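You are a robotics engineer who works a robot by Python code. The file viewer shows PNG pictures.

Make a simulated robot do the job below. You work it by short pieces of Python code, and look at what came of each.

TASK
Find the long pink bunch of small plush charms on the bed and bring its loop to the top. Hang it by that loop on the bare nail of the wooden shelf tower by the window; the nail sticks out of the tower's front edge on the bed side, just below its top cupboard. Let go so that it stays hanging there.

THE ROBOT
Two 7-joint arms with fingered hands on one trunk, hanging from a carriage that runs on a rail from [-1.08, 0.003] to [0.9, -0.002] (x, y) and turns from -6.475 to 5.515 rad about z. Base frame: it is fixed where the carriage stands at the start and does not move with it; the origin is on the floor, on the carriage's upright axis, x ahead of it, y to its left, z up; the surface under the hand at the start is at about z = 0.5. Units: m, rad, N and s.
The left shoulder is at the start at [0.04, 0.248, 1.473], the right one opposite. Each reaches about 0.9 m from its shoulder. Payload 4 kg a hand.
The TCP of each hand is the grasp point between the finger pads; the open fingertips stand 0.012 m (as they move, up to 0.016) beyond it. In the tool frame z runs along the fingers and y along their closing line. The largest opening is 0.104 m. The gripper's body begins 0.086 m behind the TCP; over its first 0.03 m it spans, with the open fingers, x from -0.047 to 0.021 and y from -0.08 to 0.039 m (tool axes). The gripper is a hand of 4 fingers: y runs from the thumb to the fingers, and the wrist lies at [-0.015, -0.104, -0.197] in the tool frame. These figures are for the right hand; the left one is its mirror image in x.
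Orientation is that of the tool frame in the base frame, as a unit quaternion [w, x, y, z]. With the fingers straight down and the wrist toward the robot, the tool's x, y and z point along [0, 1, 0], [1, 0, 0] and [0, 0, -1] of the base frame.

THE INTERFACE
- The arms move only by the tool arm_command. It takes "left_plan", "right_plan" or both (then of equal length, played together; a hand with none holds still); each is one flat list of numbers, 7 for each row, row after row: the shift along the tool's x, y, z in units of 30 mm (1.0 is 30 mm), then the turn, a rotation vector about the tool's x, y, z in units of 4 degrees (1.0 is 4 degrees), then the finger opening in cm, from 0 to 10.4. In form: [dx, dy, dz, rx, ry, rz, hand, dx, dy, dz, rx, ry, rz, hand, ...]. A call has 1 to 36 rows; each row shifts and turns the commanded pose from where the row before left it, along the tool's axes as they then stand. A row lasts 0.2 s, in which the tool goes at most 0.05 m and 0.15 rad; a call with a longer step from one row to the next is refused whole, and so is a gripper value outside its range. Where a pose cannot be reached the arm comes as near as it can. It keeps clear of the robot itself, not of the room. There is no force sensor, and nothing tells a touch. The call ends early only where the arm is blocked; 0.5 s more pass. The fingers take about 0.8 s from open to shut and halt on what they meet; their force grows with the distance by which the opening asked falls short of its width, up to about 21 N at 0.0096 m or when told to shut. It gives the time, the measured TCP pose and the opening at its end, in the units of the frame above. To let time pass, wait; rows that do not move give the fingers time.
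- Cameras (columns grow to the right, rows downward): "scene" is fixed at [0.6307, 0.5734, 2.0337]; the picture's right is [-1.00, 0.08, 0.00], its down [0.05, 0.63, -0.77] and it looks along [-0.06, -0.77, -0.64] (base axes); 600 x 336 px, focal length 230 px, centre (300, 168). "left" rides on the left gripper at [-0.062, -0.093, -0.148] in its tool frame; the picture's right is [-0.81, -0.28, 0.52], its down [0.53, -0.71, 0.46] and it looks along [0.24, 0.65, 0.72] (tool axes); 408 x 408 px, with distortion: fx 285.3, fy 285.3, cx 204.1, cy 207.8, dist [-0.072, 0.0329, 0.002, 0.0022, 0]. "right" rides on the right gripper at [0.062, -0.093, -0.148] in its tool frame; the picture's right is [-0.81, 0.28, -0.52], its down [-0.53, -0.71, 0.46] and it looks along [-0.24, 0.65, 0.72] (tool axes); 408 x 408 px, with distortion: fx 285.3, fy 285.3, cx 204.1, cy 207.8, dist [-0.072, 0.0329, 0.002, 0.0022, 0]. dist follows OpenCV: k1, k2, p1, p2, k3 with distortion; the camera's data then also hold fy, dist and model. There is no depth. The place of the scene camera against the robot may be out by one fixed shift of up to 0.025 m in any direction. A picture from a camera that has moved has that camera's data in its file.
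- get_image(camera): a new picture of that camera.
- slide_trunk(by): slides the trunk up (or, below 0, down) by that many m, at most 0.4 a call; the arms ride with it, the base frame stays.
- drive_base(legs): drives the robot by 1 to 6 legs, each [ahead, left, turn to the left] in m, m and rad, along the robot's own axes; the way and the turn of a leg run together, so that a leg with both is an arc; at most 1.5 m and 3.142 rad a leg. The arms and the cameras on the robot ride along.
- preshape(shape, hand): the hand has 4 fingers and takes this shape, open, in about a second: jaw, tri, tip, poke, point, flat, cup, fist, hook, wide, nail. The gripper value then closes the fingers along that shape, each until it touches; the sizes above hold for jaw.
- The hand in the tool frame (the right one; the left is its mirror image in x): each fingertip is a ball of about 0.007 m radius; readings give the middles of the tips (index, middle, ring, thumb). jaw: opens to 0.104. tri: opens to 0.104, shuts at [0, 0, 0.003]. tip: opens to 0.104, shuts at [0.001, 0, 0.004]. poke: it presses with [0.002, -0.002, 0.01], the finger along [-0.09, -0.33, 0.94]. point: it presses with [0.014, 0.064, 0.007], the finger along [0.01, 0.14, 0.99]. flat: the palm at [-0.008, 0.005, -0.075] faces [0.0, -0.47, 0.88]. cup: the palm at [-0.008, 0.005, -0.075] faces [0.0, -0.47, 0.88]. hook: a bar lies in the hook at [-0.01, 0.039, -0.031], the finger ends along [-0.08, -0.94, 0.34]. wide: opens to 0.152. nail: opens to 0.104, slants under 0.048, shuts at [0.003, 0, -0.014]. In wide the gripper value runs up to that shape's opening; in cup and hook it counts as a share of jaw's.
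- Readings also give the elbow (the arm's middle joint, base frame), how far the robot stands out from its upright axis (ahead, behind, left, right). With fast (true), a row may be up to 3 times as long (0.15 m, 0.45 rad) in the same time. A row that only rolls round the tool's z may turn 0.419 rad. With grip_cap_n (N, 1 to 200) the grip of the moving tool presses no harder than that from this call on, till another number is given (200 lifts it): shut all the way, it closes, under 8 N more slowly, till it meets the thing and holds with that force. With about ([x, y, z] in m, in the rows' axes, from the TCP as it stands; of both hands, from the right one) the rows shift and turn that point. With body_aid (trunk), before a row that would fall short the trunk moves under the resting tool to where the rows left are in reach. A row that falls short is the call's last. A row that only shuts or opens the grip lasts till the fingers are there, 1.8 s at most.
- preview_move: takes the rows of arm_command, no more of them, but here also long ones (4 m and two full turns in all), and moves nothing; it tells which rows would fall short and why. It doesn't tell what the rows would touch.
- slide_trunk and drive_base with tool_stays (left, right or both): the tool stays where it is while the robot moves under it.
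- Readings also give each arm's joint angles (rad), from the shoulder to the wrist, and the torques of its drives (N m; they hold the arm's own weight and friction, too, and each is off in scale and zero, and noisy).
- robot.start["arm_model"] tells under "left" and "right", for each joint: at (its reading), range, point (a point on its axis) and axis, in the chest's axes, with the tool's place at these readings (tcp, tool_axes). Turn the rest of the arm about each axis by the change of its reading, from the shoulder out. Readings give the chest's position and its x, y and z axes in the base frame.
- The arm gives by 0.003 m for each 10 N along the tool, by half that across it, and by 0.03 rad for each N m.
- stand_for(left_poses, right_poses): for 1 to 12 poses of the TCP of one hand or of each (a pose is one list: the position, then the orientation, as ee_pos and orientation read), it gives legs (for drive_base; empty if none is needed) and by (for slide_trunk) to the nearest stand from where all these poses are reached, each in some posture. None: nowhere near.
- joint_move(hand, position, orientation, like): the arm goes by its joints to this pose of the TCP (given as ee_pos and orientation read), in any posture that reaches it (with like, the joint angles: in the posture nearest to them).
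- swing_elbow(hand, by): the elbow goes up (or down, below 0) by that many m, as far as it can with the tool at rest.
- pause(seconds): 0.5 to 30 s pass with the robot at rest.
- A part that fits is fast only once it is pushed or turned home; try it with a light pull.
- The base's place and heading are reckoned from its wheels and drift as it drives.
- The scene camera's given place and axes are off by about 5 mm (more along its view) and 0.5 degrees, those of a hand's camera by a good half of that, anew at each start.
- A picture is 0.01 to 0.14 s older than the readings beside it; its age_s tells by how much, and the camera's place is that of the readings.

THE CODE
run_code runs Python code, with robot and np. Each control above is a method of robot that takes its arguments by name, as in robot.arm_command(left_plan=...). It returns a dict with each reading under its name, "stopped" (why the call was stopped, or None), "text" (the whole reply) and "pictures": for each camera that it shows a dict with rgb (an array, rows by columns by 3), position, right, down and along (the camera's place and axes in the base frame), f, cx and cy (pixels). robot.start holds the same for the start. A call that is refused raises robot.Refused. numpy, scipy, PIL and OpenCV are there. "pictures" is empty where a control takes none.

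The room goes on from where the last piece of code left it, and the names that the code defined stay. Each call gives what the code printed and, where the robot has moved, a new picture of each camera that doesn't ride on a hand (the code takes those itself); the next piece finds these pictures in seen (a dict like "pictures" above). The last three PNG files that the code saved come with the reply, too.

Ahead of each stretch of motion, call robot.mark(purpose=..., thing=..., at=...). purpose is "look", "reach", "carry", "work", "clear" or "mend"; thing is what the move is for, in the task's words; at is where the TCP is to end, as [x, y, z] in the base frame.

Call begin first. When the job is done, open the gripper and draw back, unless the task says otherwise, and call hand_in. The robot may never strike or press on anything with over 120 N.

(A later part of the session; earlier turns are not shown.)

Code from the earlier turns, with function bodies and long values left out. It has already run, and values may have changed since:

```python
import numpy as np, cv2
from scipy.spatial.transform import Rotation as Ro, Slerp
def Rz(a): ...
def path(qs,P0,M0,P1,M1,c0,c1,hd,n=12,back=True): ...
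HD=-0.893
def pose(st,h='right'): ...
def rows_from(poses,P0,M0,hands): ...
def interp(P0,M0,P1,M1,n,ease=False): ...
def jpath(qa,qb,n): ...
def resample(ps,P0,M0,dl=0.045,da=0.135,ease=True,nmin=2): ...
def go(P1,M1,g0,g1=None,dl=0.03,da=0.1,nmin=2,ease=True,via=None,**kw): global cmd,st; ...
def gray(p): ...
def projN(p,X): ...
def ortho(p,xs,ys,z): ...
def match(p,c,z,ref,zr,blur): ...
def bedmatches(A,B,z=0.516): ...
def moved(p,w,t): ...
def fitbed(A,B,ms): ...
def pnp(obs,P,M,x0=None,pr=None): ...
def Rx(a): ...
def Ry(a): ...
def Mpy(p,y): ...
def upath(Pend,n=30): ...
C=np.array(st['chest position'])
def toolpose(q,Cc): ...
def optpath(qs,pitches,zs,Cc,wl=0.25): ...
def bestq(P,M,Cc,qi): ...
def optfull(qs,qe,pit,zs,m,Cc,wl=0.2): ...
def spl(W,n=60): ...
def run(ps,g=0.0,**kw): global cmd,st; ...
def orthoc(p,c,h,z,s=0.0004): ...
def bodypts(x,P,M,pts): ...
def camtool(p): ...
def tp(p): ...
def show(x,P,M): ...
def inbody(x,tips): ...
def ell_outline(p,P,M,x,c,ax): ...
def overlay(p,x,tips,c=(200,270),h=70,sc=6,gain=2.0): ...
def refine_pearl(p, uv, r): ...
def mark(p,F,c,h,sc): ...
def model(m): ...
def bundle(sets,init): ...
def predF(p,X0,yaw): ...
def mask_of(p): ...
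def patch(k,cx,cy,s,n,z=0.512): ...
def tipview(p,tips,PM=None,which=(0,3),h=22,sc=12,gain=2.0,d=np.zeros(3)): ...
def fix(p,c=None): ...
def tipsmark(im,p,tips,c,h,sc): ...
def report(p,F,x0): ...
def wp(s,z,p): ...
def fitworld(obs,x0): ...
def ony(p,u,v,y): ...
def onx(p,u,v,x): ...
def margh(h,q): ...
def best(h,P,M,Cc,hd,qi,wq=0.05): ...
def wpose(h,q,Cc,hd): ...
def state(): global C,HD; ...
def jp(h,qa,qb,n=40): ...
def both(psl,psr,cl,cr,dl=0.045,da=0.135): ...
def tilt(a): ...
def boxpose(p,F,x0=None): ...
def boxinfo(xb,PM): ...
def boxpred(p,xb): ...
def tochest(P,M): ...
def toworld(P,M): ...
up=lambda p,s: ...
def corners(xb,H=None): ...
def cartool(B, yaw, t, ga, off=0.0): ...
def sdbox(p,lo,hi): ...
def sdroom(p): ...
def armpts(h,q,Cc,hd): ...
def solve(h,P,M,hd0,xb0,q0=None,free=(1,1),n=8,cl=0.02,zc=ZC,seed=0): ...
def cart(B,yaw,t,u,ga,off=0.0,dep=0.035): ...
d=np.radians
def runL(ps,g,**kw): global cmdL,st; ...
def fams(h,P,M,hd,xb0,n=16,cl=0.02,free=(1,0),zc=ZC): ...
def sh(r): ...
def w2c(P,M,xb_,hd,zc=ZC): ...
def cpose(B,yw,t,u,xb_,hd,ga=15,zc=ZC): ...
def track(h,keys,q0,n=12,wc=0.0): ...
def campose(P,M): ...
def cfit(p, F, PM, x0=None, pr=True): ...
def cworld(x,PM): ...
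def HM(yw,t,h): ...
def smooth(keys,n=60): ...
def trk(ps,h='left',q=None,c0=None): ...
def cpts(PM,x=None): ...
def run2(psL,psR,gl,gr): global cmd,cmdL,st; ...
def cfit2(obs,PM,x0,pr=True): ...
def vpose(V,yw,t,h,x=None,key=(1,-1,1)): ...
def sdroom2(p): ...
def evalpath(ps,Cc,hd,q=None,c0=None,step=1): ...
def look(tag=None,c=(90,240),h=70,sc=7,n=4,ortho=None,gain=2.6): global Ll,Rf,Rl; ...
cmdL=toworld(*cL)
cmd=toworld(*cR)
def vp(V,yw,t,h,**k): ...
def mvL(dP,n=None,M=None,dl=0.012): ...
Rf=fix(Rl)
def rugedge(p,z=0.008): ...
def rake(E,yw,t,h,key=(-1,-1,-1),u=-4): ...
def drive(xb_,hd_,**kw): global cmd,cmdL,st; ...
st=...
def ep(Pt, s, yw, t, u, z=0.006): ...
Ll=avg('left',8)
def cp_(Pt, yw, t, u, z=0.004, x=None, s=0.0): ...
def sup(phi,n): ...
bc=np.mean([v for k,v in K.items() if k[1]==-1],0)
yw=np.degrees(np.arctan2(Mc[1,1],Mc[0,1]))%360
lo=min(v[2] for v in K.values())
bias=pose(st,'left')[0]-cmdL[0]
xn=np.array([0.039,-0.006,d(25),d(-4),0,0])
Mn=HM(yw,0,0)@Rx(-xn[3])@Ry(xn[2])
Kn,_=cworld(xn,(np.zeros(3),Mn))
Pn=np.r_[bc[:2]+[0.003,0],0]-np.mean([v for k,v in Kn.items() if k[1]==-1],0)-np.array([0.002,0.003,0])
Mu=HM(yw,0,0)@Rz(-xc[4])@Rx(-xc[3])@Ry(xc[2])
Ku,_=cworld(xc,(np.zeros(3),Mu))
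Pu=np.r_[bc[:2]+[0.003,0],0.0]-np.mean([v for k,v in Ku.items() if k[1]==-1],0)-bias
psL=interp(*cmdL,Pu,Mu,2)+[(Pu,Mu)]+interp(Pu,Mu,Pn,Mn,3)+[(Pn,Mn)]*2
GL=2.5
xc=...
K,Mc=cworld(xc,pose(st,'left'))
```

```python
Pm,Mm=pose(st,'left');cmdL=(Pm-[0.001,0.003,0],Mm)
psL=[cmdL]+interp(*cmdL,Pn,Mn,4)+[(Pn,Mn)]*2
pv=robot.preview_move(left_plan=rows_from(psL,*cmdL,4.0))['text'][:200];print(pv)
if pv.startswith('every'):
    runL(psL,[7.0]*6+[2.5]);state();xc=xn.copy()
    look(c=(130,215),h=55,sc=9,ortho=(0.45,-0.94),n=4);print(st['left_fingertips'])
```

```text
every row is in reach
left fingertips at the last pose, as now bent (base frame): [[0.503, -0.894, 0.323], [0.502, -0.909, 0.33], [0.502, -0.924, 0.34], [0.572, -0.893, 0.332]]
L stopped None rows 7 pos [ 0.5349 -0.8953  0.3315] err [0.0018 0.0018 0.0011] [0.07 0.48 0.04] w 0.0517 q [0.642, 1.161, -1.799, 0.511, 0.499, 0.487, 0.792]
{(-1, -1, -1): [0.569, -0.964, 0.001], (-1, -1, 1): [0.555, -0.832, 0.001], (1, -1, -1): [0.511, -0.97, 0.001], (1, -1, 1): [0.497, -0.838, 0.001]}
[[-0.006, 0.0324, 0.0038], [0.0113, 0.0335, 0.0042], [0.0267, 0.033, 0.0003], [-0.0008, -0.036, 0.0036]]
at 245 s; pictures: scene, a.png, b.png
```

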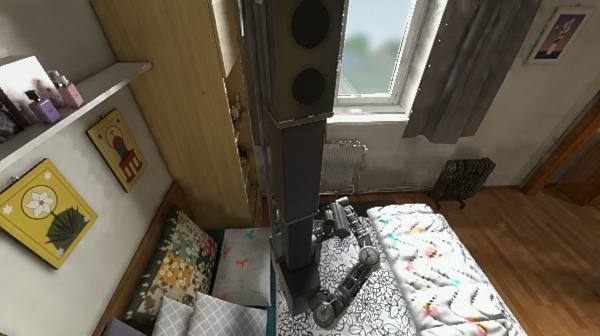

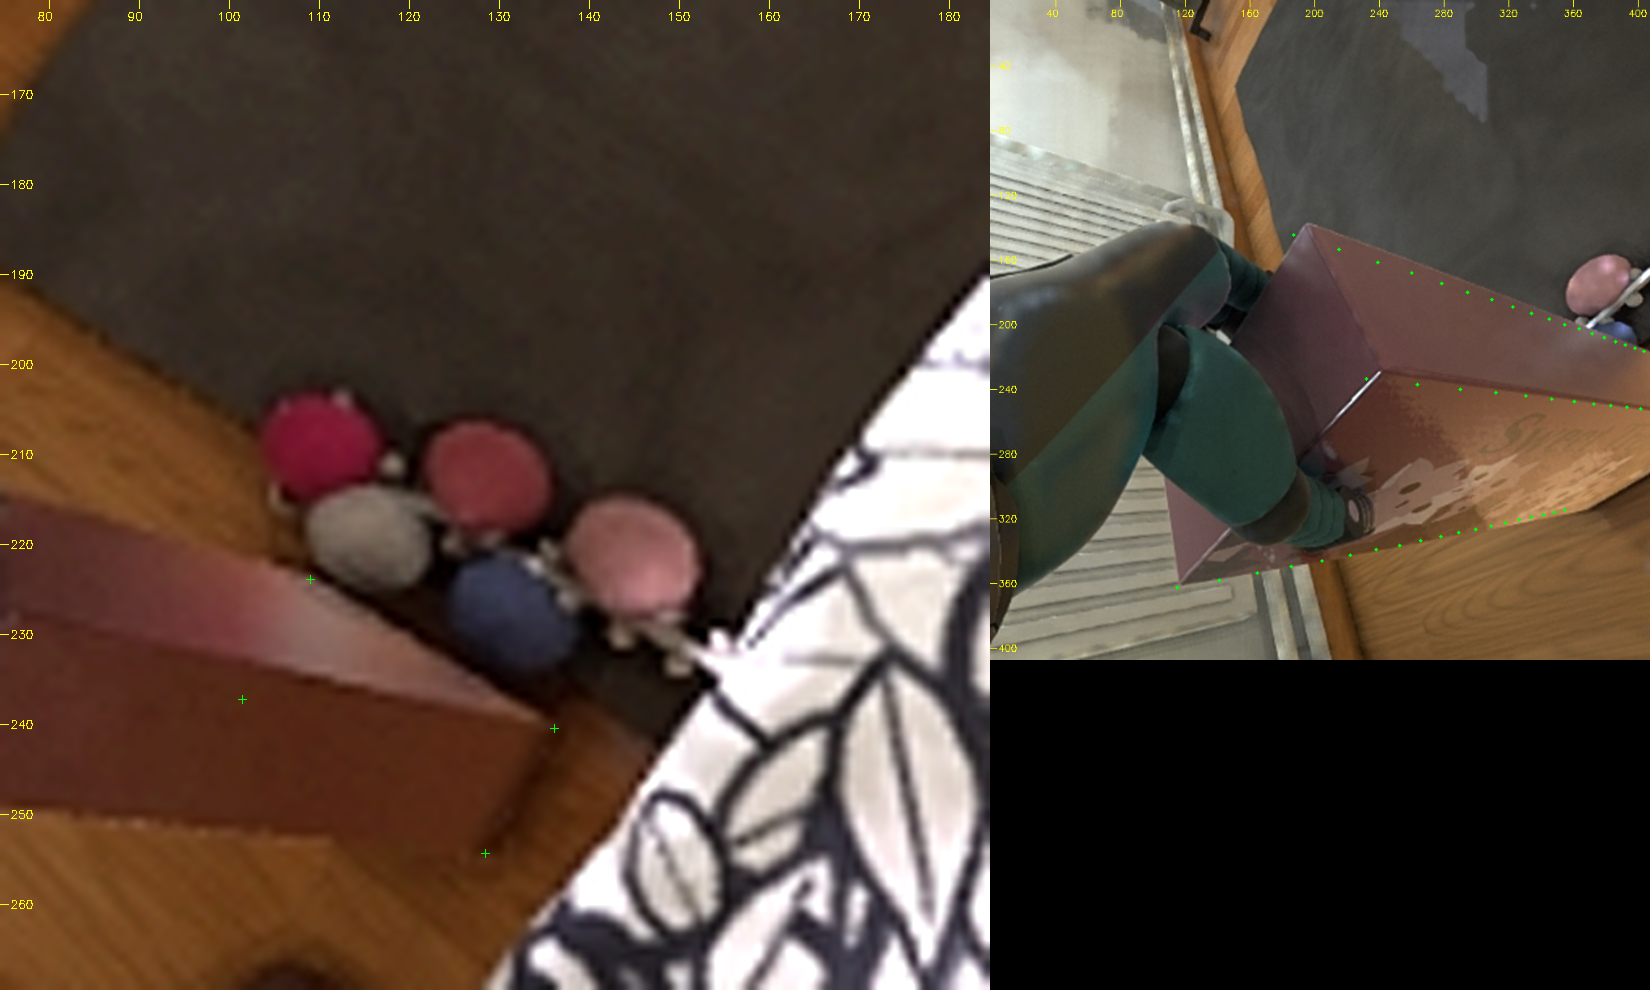

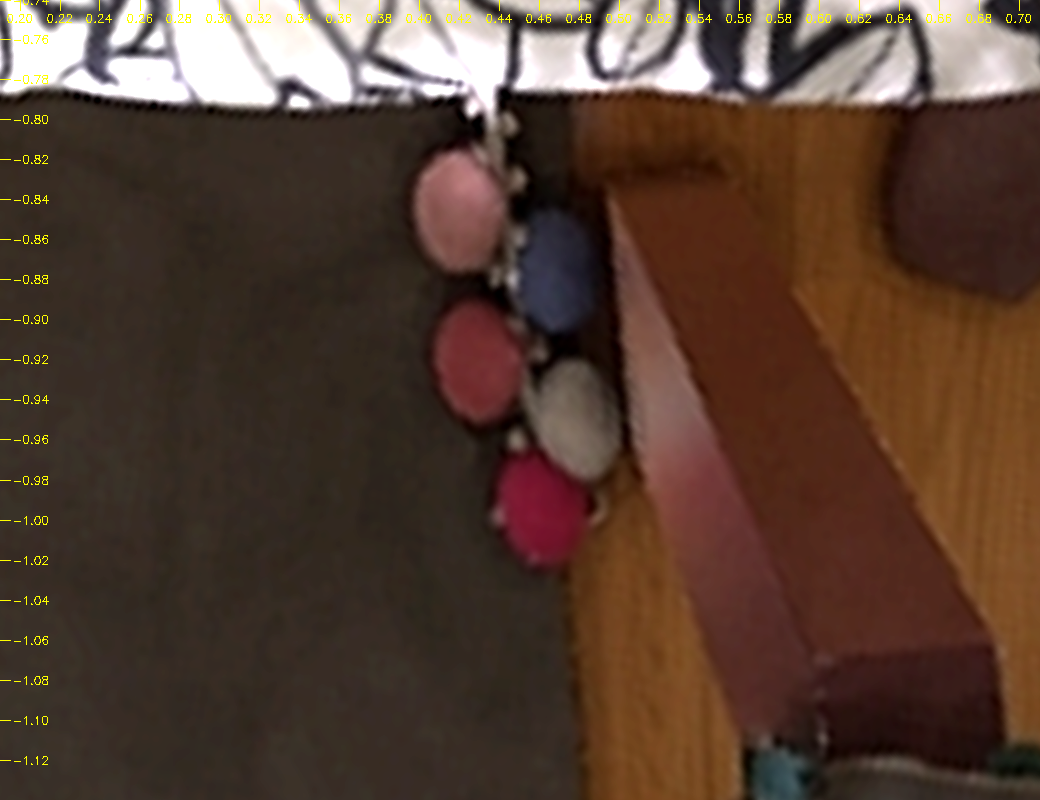

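```python
cen=np.array([0,0.014]);face=np.zeros(2);phi=0;ARC=[]
for i in range(101):
    p,Rm=sup(phi,np.array([0,-1.]));ps_=cen+p;pc=cen+Rm@[-0.045,0]+sup(phi,np.array([-1,0]))[0]
    ARC.append((i,*face,pc[1]-face[1]))
    rot=lambda r:np.array([r[1],-r[0]])*d(1);face=face+rot(pc-ps_);cen=cen+rot(cen-ps_);phi+=d(1)
ARC=np.array(ARC);print(ARC[::10].round(3).tolist())
def fliprows(gap,pre=0.019,zmax=0.058,end=0.108):
    W=[]
    for f_ in np.linspace(0,gap+pre,int(np.ceil((gap+pre)/0.014))+1)[1:]: W.append((f_,0.0))
    for a in(6,16,28,40,52,64,76,88):
        _,f_,z_,_=ARC[a];W.append((gap+f_+pre*(1-a/150),min(z_,zmax)))
    W.append((gap+(W[-1][0]-gap+end)/2,zmax));W.append((gap+end,zmax))
    return W
W_=fliprows(0.008);print(np.round(W_,3).tolist())
def runLs(ps,g=None):
    pv=robot.preview_move(left_plan=rows_from(ps,*cmdL,4.0))['text']
    if not pv.startswith('every'): print('NOT RUN',pv[:250]);return False
    runL(ps,GL if g is None else g);state();return True
P2=cmdL[0]+[0,0.003,0.012];M2=cmdL[1];nv=np.array([np.cos(d(183)),np.sin(d(183)),0])
psL=[(cmdL[0]+[0,0,0.008],M2)]+[(P2+nv*f_+[0,0,z_],M2) for f_,z_ in W_]
_=evalpath(psL,C,HD,step=4)
robot.mark(purpose="mend",thing="roll the fallen bunch of plush charms along the rug toward the foot of the bed",at=[float(v) for v in psL[-1][0]])
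if runLs(psL): look(c=(145,200),h=60,sc=8,ortho=(0.38,-0.94),n=4)
```

```text
[[0.0, 0.0, 0.0, 0.014], [10.0, 0.003, 0.012, 0.012], [20.0, 0.008, 0.024, 0.011], [30.0, 0.015, 0.035, 0.009], [40.0, 0.023, 0.046, 0.006], [50.0, 0.033, 0.056, 0.004], [60.0, 0.044, 0.065, 0.0], [70.0, 0.056, 0.072, -0.004], [80.0, 0.068, 0.077, -0.009], [90.0, 0.079, 0.08, -0.014], [100.0, 0.091, 0.082, -0.02]]
[[0.014, 0.0], [0.027, 0.0], [0.028, 0.007], [0.031, 0.019], [0.037, 0.033], [0.045, 0.046], [0.056, 0.058], [0.068, 0.058], [0.08, 0.058], [0.093, 0.058], [0.104, 0.058], [0.116, 0.058]]
 q [ 0.68  1.19 -1.81  0.56  0.47  0.47  0.8 ] e0.00 arm cl 0.103(pt4) carton cl 0.199 W [ 0.62 -0.82  0.53] E [ 0.66 -0.55  0.76]
 q [ 0.83  1.25 -1.89  0.7   0.35  0.38  0.9 ] e0.00 arm cl 0.104(pt9) carton cl 0.197 W [ 0.59 -0.82  0.55] E [ 0.66 -0.56  0.78]
 q [ 1.1   1.3  -2.07  0.83  0.1   0.31  1.14] e0.00 arm cl 0.110(pt9) carton cl 0.199 W [ 0.55 -0.82  0.59] E [ 0.66 -0.57  0.82]
 q [ 1.16  1.18 -2.15  0.71  0.06  0.32  1.26] e0.00 arm cl 0.113(pt9) carton cl 0.202 W [ 0.5  -0.82  0.59] E [ 0.62 -0.57  0.8 ]
L stopped None rows 13 pos [ 0.4184 -0.8982  0.4048] err [0.0011 0.0019 0.0044] [0.09 0.01 0.14] w 0.0512 q [1.169, 1.182, -2.168, 0.723, 0.068, 0.312, 1.26]
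{(-1, -1, -1): [0.455, -0.967, 0.074], (-1, -1, 1): [0.441, -0.834, 0.075], (1, -1, -1): [0.397, -0.973, 0.074], (1, -1, 1): [0.383, -0.84, 0.075]}
at 248 s; pictures: scene, a.png, b.png
```

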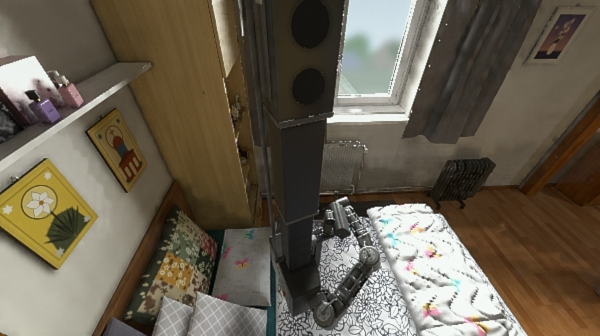

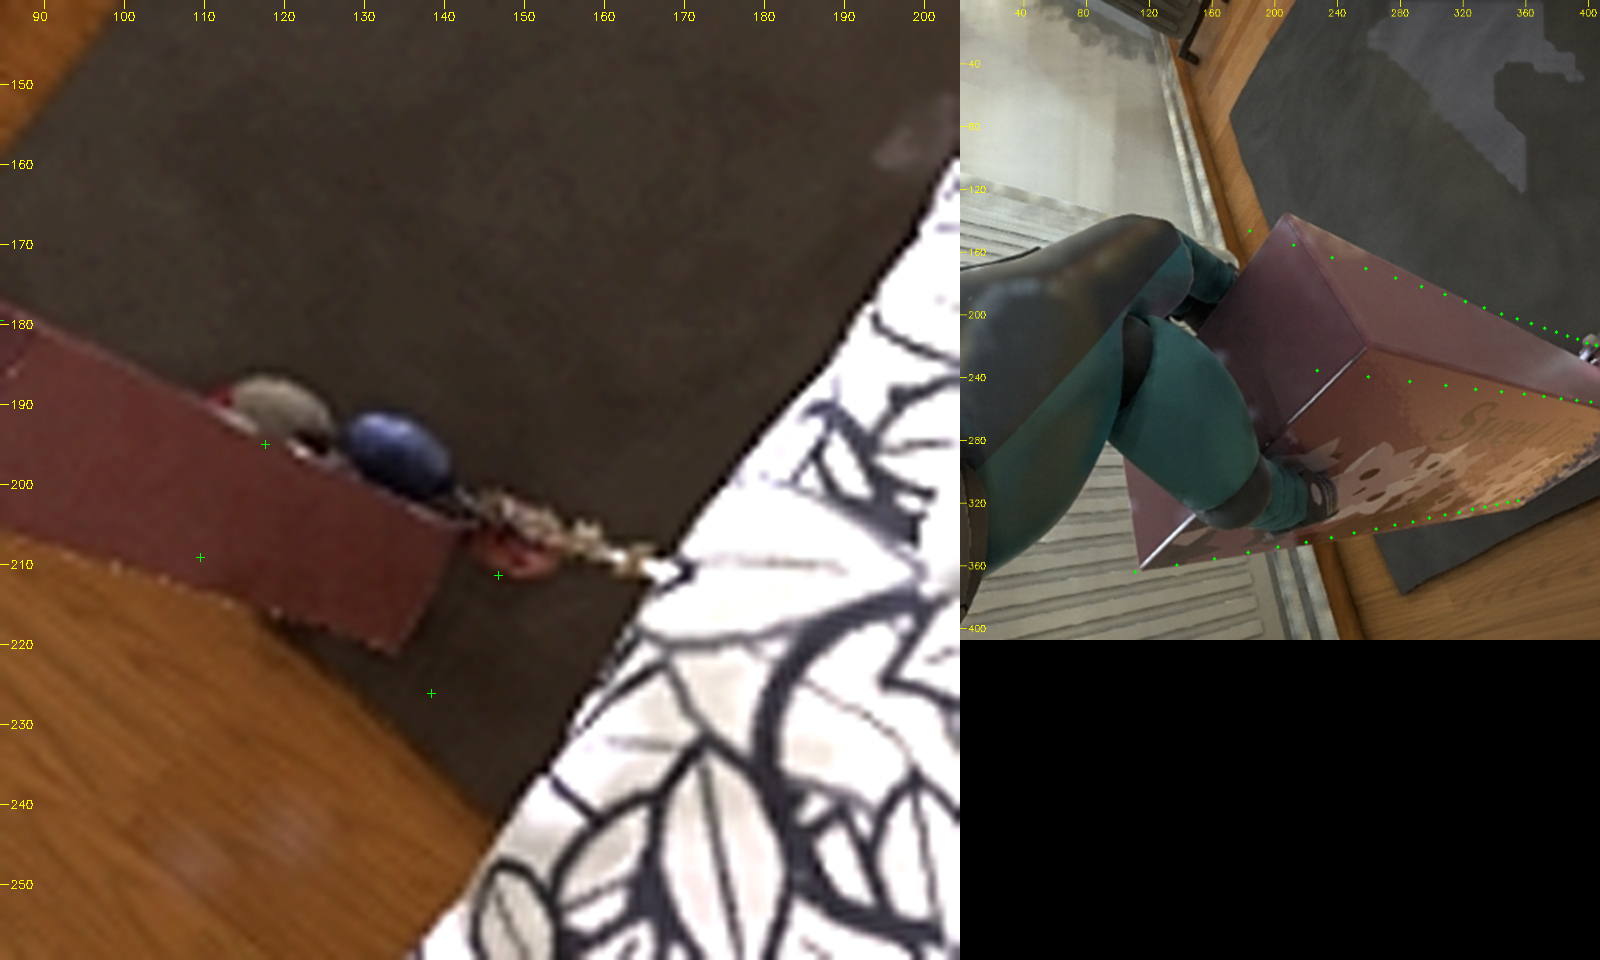

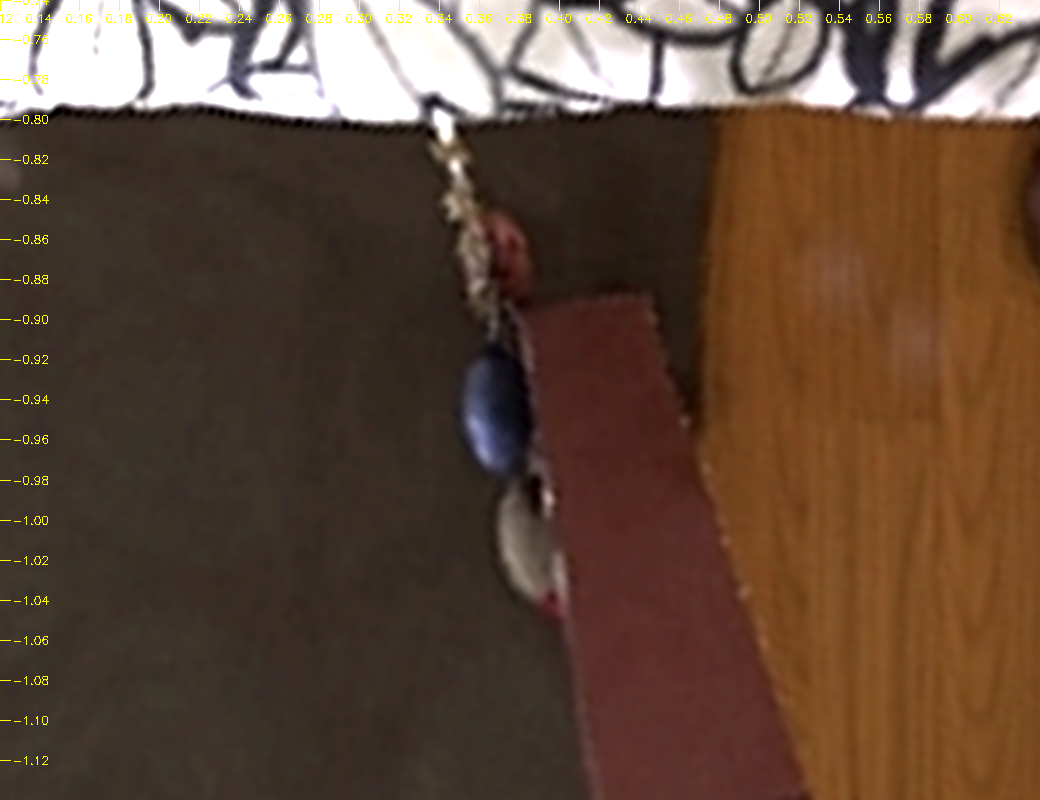

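```python
psL=[(cmdL[0]+nv*f_,M2) for f_ in(0.012,0.025)]
if runLs(psL): st=robot.pause(seconds=0.5);look(c=(145,190),h=60,sc=8,ortho=(0.33,-0.94),n=4)
```

```text
L stopped None rows 2 pos [ 0.3946 -0.8961  0.4005] err [0.0023 0.0053 0.0001] [0.23 0.33 0.08] w 0.0491 q [1.145, 1.105, -2.164, 0.628, 0.08, 0.342, 1.292]
{(-1, -1, -1): [0.429, -0.964, 0.07], (-1, -1, 1): [0.415, -0.831, 0.07], (1, -1, -1): [0.371, -0.97, 0.07], (1, -1, 1): [0.357, -0.837, 0.071]}
at 250 s; pictures: scene, a.png, b.png
```

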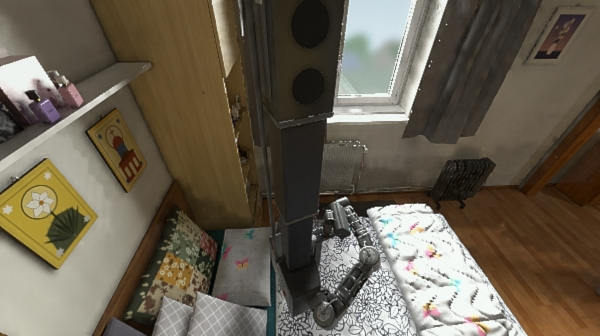

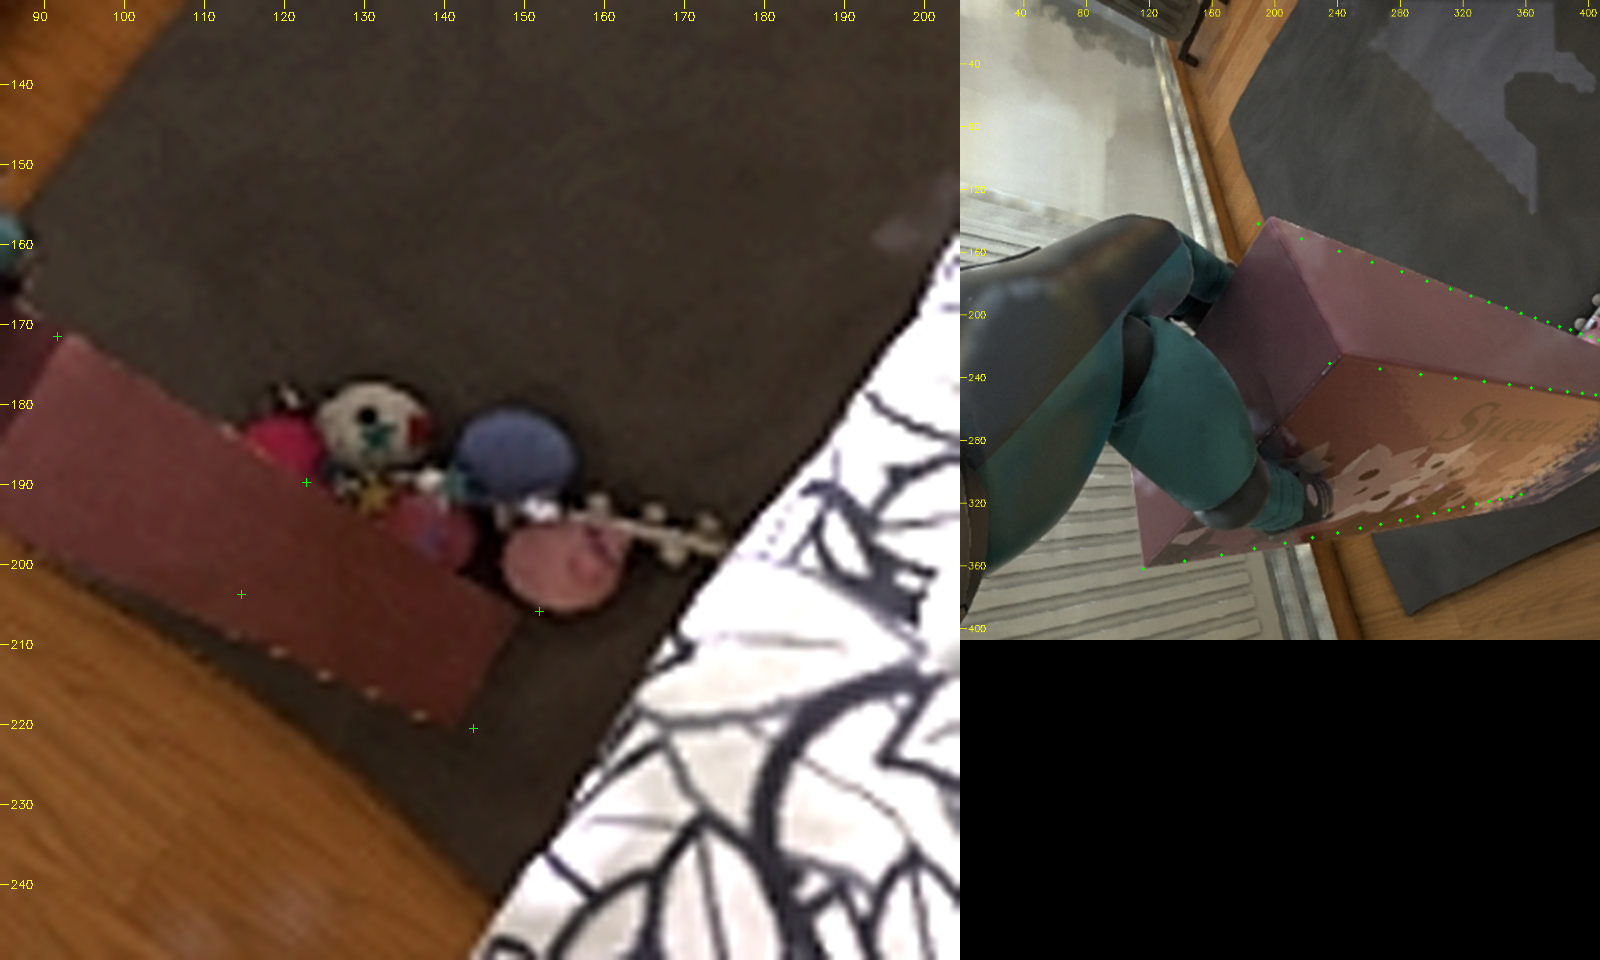

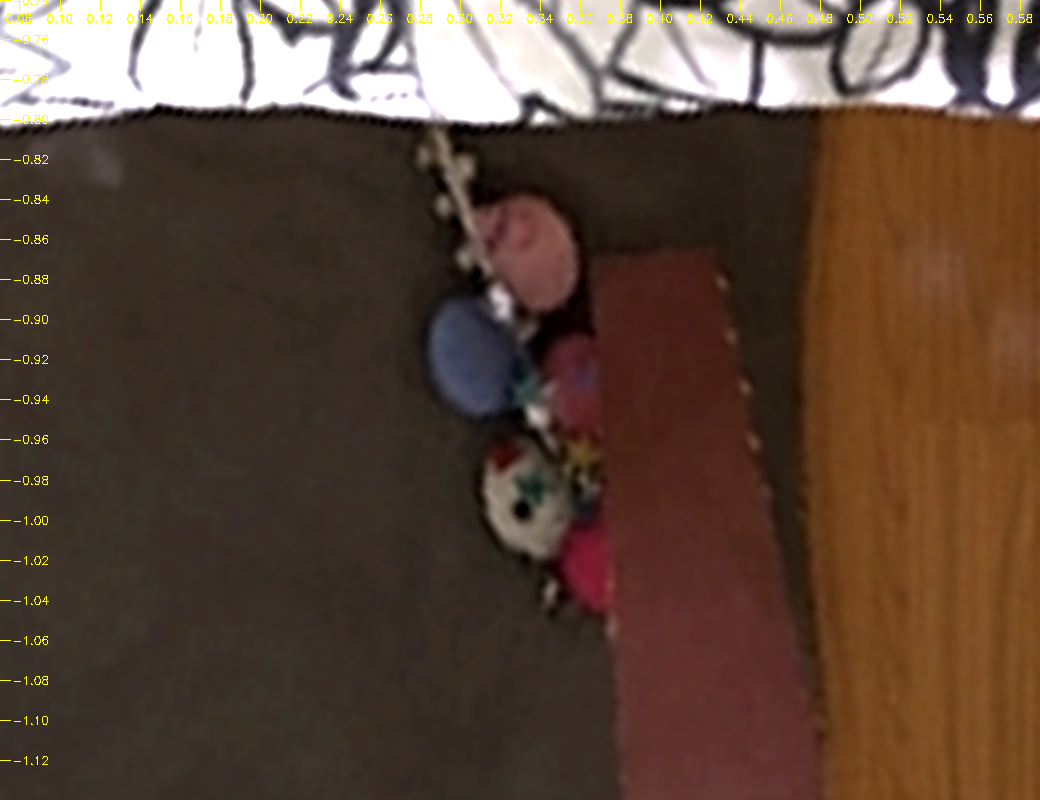

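```python
xc=cfit2([(Ll,{(1,1,1):(198,137.5),(-1,1,1):(243,226),(-1,1,-1):(118,362)},0.6),(Rf,{(1,-1,1):(150,205.8),(-1,-1,1):(141.5,220)},1)],pose(st,'left'),xc)
K,Mc=cworld(xc,pose(st,'left'));print({k:v.round(3).tolist() for k,v in K.items() if k[1]==-1},Mc[:,2])
bias=np.array([0.002,0.003,0.0])
for xb_ in(0.42,0.36):
  for u in(6,9):
    ks=[cp_((0.41,-0.90),182,3,u,0.06),cp_((0.41,-0.90),182,3,u,0.016),cp_((0.26,-0.87),176,3,u-3,0.016)]
    print(xb_,u);_=evalpath(ks,np.array([xb_,0,C[2]]),HD)
```

```text
depth 0.0379 off -0.0040 ga 23.4 rx -3.5 rz -0.5 y 0.0003 res [-0.7  1.   0.8 -0.4 -0.8 -0.5  0.2  0.1  0.5  0.5]
{(-1, -1, -1): [0.434, -0.97, 0.071], (-1, -1, 1): [0.419, -0.838, 0.068], (1, -1, -1): [0.376, -0.977, 0.071], (1, -1, 1): [0.361, -0.844, 0.068]} [ 0.0068 -0.0203 -0.9998]
0.42 6
 q [ 0.7   1.33 -1.89  0.57  0.5   0.58  0.69] e0.00 arm cl 0.138(pt9) carton cl 0.228 W [ 0.5  -0.84  0.59] E [ 0.51 -0.56  0.79]
 q [ 0.51  1.08 -1.85  0.19  0.6   0.7   0.73] e0.70 arm cl 0.100(pt4) carton cl 0.228 W [ 0.5  -0.84  0.55] E [ 0.48 -0.53  0.72]
 q [ 0.8   0.94 -2.04  0.18  0.36  0.63  0.94] e1.90 arm cl 0.100(pt4) carton cl 0.217 W [ 0.36 -0.83  0.55] E [ 0.41 -0.53  0.72]
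0.42 9
 q [ 0.72  1.45 -1.86  0.83  0.65  0.43  0.45] e0.01 arm cl 0.115(pt9) carton cl 0.209 W [ 0.5  -0.82  0.58] E [ 0.54 -0.56  0.82]
 q [ 0.58  1.27 -1.85  0.59  0.77  0.52  0.43] e0.00 arm cl 0.110(pt4) carton cl 0.209 W [ 0.5  -0.82  0.54] E [ 0.51 -0.55  0.77]
 q [ 0.85  0.99 -2.09  0.33  0.47  0.55  0.81] e0.03 arm cl 0.100(pt4) carton cl 0.198 W [ 0.36 -0.82  0.54] E [ 0.42 -0.54  0.74]
0.36 6
 q [ 0.52  1.32 -1.88  0.47  0.69  0.71  0.61] e0.01 arm cl 0.138(pt9) carton cl 0.228 W [ 0.5  -0.84  0.59] E [ 0.47 -0.55  0.78]
 q [ 0.37  1.12 -1.85  0.19  0.77  0.77  0.65] e1.19 arm cl 0.098(pt4) carton cl 0.228 W [ 0.5  -0.83  0.55] E [ 0.45 -0.53  0.72]
 q [ 0.71  1.   -2.04  0.18  0.5   0.7   0.84] e1.26 arm cl 0.102(pt4) carton cl 0.217 W [ 0.35 -0.84  0.55] E [ 0.38 -0.53  0.72]
0.36 9
 q [ 0.62  1.46 -1.93  0.77  0.85  0.57  0.34] e0.01 arm cl 0.115(pt9) carton cl 0.209 W [ 0.5  -0.82  0.58] E [ 0.49 -0.56  0.82]
 q [ 0.46  1.25 -1.94  0.49  0.97  0.66  0.38] e0.00 arm cl 0.106(pt4) carton cl 0.209 W [ 0.5  -0.82  0.54] E [ 0.46 -0.55  0.76]
 q [ 0.83  1.14 -2.1   0.5   0.63  0.55  0.62] e0.00 arm cl 0.111(pt4) carton cl 0.198 W [ 0.36 -0.82  0.54] E [ 0.4  -0.55  0.76]
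at 250 s; pictures: none, as the robot has not moved
```

```python
def drive2(xb_,hd_=None):
    global st,cmd,cmdL
    cR=tochest(*cmd);P0_,M0_=pose(st,'left');x_,y_,h0=st['robot x, y, heading'];dx=xb_-x_;legs=[]
    if hd_ is not None: legs.append([0,0,hd_-h0])
    else: hd_=h0
    if abs(dx)>0.002: legs.append([dx*np.cos(hd_),-dx*np.sin(hd_),0])
    st=robot.drive_base(legs=legs,tool_stays='left');state();cmd=toworld(*cR);P1_,M1_=pose(st,'left')
    cmdL=(cmdL[0]+P1_-P0_,M1_@M0_.T@cmdL[1])
    print('drive',st['stopped'],st['robot x, y, heading'],'tool moved',P1_-P0_,st['left_joint angles'],st['time'])
robot.mark(purpose="mend",thing="set the carton behind the tail of the fallen bunch of plush charms",at=[0.43,-0.93,0.35])
drive2(0.40)
xq=xc.copy();xq[2]=d(27.5)
ks=[cmdL,cp_((0.408,-0.885),183,3,8,0.055,xq),cp_((0.412,-0.895),182,3,9,0.017,xq)]
psL=resample(smooth(ks),*cmdL,0.018,0.06)
_=evalpath(psL,C,HD,step=3)
if runLs(psL): xc=xq;look(c=(110,230),h=60,sc=8,ortho=(0.33,-0.94),n=4)
```

```text
drive None [0.4024, -0.0006, -2.804] tool moved [-0.0025 -0.0023  0.0008] [0.77, 1.463, -1.881, 0.845, 0.473, 0.461, 0.745] 254.6
 q [ 0.76  1.46 -1.88  0.83  0.49  0.45  0.71] e0.00 arm cl 0.114(pt9) carton cl 0.202 W [ 0.48 -0.82  0.59] E [ 0.52 -0.56  0.83]
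 q [ 0.64  1.49 -1.81  0.92  0.87  0.4   0.24] e0.00 arm cl 0.101(pt9) carton cl 0.198 W [ 0.5  -0.8   0.58] E [ 0.53 -0.56  0.83]
 q [ 0.53  1.36 -1.82  0.76  1.04  0.48  0.1 ] e0.00 arm cl 0.101(pt9) carton cl 0.202 W [ 0.5  -0.8   0.54] E [ 0.51 -0.56  0.8 ]
L stopped None rows 8 pos [ 0.4219 -0.9036  0.3551] err [ 0.0004  0.004  -0.0001] [0.13 0.21 0.31] w 0.0484 q [0.52, 1.351, -1.822, 0.752, 1.073, 0.483, 0.089]
{(-1, -1, -1): [0.472, -1.023, 0.04], (-1, -1, 1): [0.467, -0.891, 0.02], (1, -1, -1): [0.413, -1.025, 0.037], (1, -1, 1): [0.409, -0.893, 0.017]}
at 257 s; pictures: scene, a.png, b.png
```

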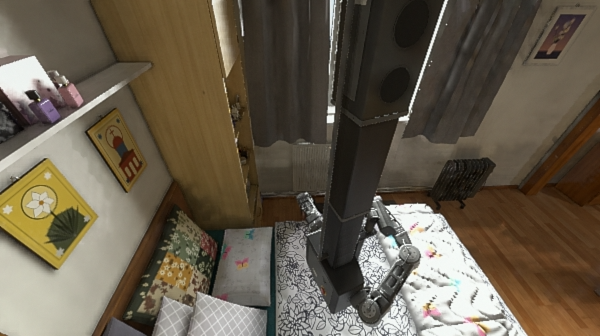

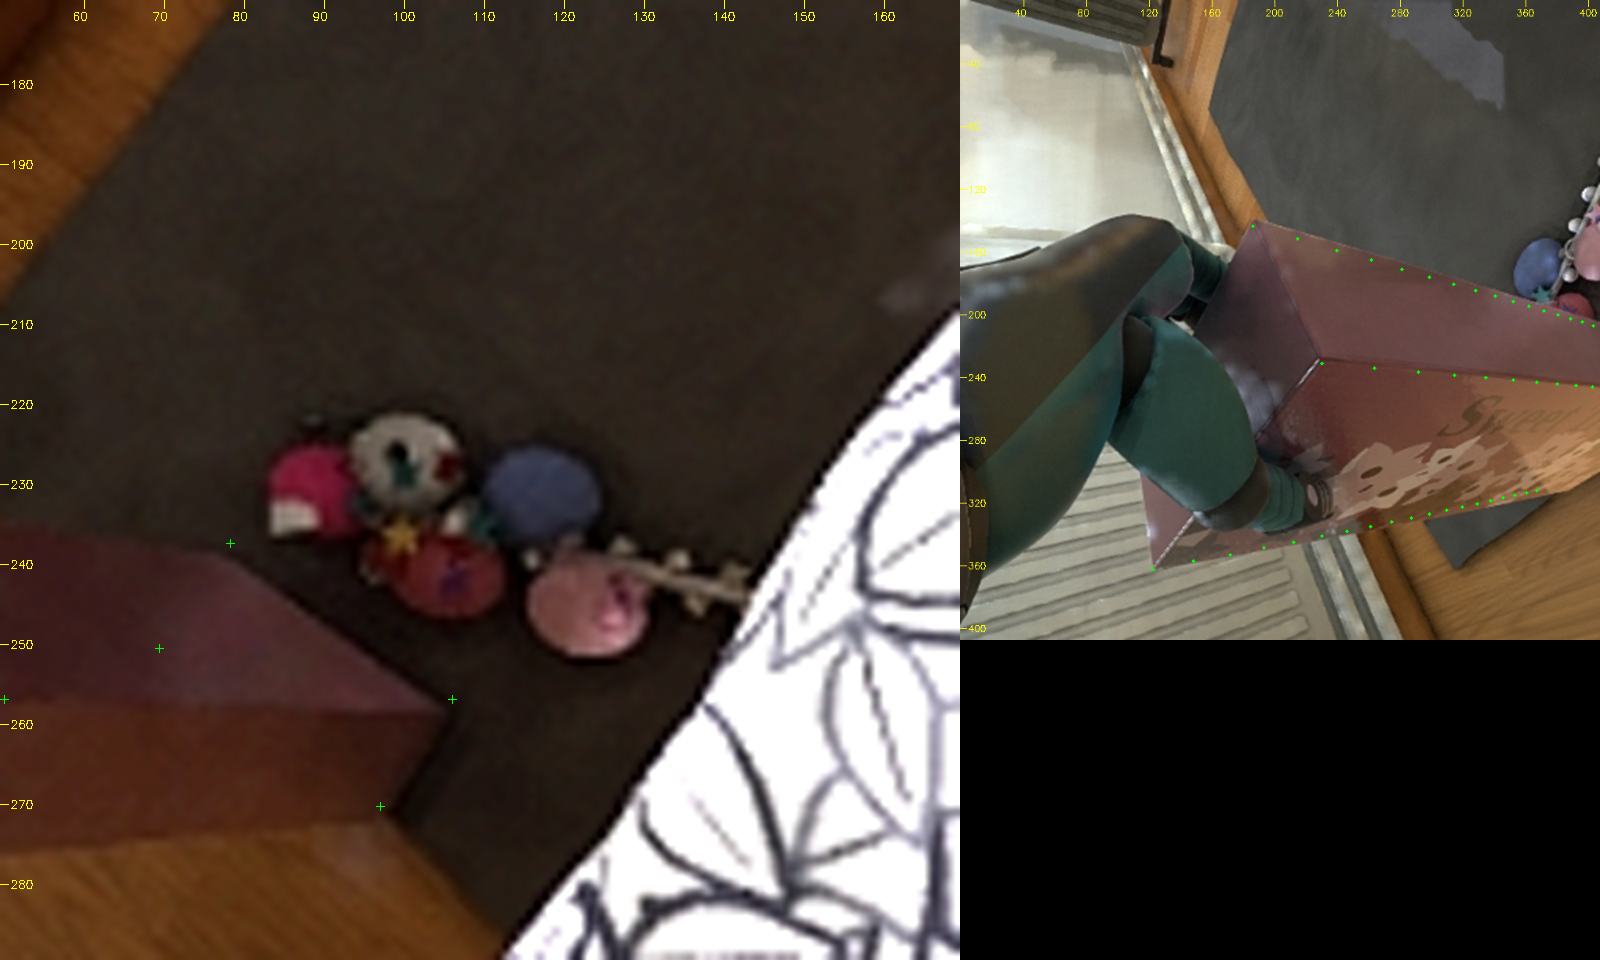

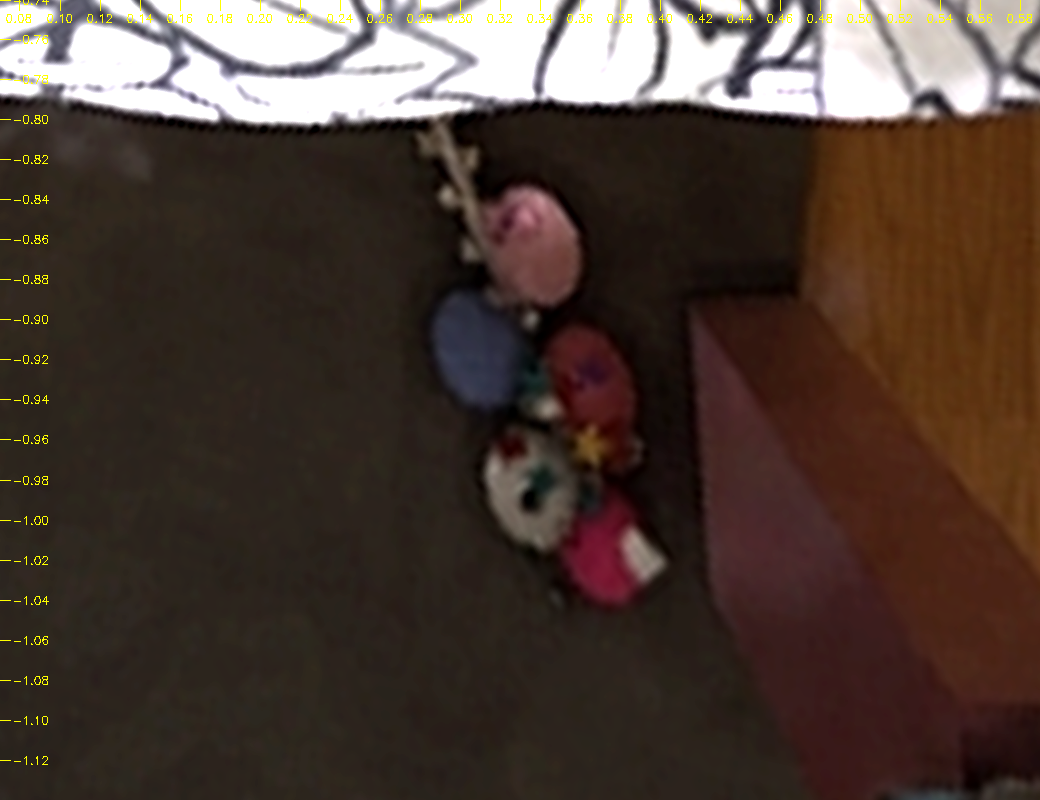

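```python
ks=[cmdL,cp_((0.37,-0.897),178,2,9,0.017),cp_((0.325,-0.885),170,1,8,0.018)]
psL=resample(smooth(ks),*cmdL,0.014,0.06)
_=evalpath(psL,C,HD,step=3)
robot.mark(purpose="mend",thing="slide the fallen bunch of plush charms along the rug toward the foot of the bed",at=[float(v) for v in ks[-1][0]])
if runLs(psL): look(c=(120,220),h=60,sc=8,ortho=(0.33,-0.94),n=4)
```

```text
q [ 0.53  1.33 -1.83  0.71  1.04  0.5   0.12] e0.00 arm cl 0.103(pt9) carton cl 0.205 W [ 0.5  -0.8   0.53] E [ 0.51 -0.56  0.79]
 q [ 0.59  1.27 -1.87  0.63  0.93  0.54  0.2 ] e0.00 arm cl 0.105(pt4) carton cl 0.207 W [ 0.47 -0.81  0.53] E [ 0.49 -0.55  0.77]
 q [ 0.64  1.18 -1.93  0.49  0.81  0.65  0.3 ] e0.00 arm cl 0.103(pt4) carton cl 0.202 W [ 0.45 -0.82  0.53] E [ 0.47 -0.55  0.76]
L stopped None rows 8 pos [ 0.3454 -0.9045  0.3581] err [0.0025 0.0032 0.0027] [ 0.07 -0.87  0.67] w 0.0505 q [0.649, 1.218, -1.899, 0.552, 0.766, 0.618, 0.293]
{(-1, -1, -1): [0.366, -1.024, 0.04], (-1, -1, 1): [0.388, -0.894, 0.022], (1, -1, -1): [0.308, -1.015, 0.038], (1, -1, 1): [0.33, -0.885, 0.02]}
at 259 s; pictures: scene, a.png, b.png
```

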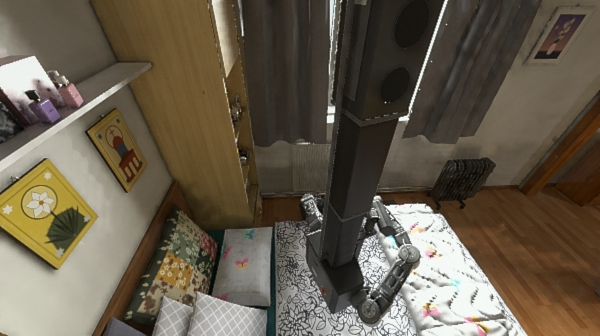

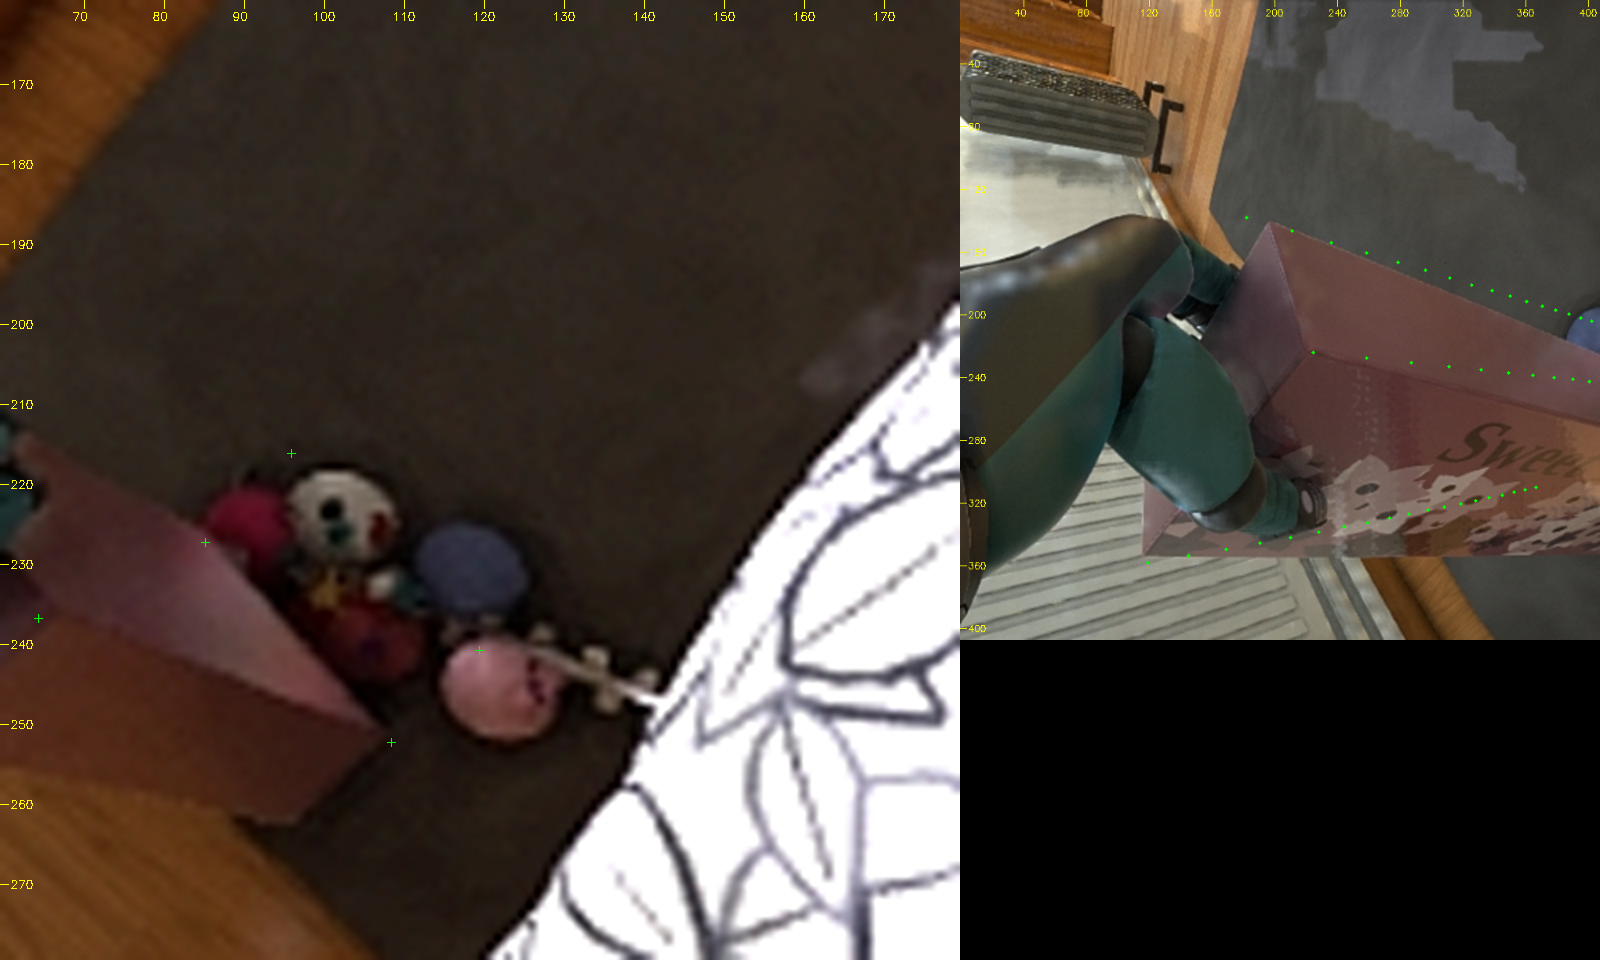

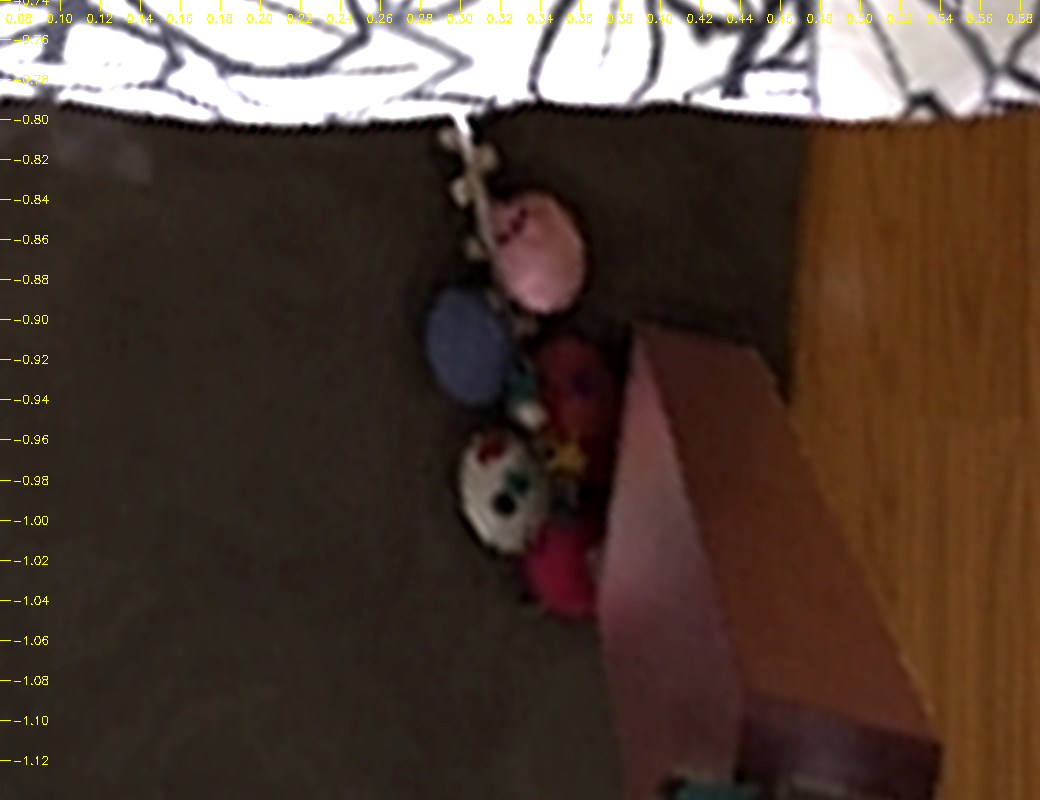

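```python
xq=xc.copy();xq[3]=d(2.0);xq[2]=d(26)
ks=[cmdL,(cmdL[0]+[0.04,0,0],Rz(d(5))@cmdL[1]),cp_((0.395,-0.87),188,0,4,0.019,xq),cp_((0.378,-0.835),194,0,0.5,0.017,xq)]
psL=resample(smooth(ks),*cmdL,0.018,0.07)
_=evalpath(psL,C,HD,step=4)
if runLs(psL): xc=xq;look(c=(120,225),h=60,sc=8,ortho=(0.33,-0.94),n=4)
```

```text
q [ 0.62  1.19 -1.89  0.49  0.79  0.66  0.31] e0.00 arm cl 0.103(pt4) carton cl 0.201 W [ 0.45 -0.82  0.53] E [ 0.47 -0.55  0.76]
 q [ 0.49  1.27 -1.83  0.58  0.97  0.64  0.29] e0.00 arm cl 0.103(pt4) carton cl 0.206 W [ 0.51 -0.81  0.53] E [ 0.5  -0.55  0.77]
 q [ 0.47  1.34 -1.79  0.72  1.1   0.54  0.35] e0.00 arm cl 0.088(pt9) carton cl 0.191 W [ 0.51 -0.8   0.53] E [ 0.51 -0.55  0.79]
L stopped None rows 10 pos [ 0.4195 -0.8841  0.3509] err [0.001  0.0049 0.0019] [0.18 0.39 0.07] w 0.0498 q [0.44, 1.37, -1.737, 0.796, 1.131, 0.508, 0.314]
{(-1, -1, -1): [0.464, -0.947, 0.02], (-1, -1, 1): [0.431, -0.818, 0.019], (1, -1, -1): [0.407, -0.961, 0.02], (1, -1, 1): [0.375, -0.832, 0.019]}
at 262 s; pictures: scene, a.png, b.png
```

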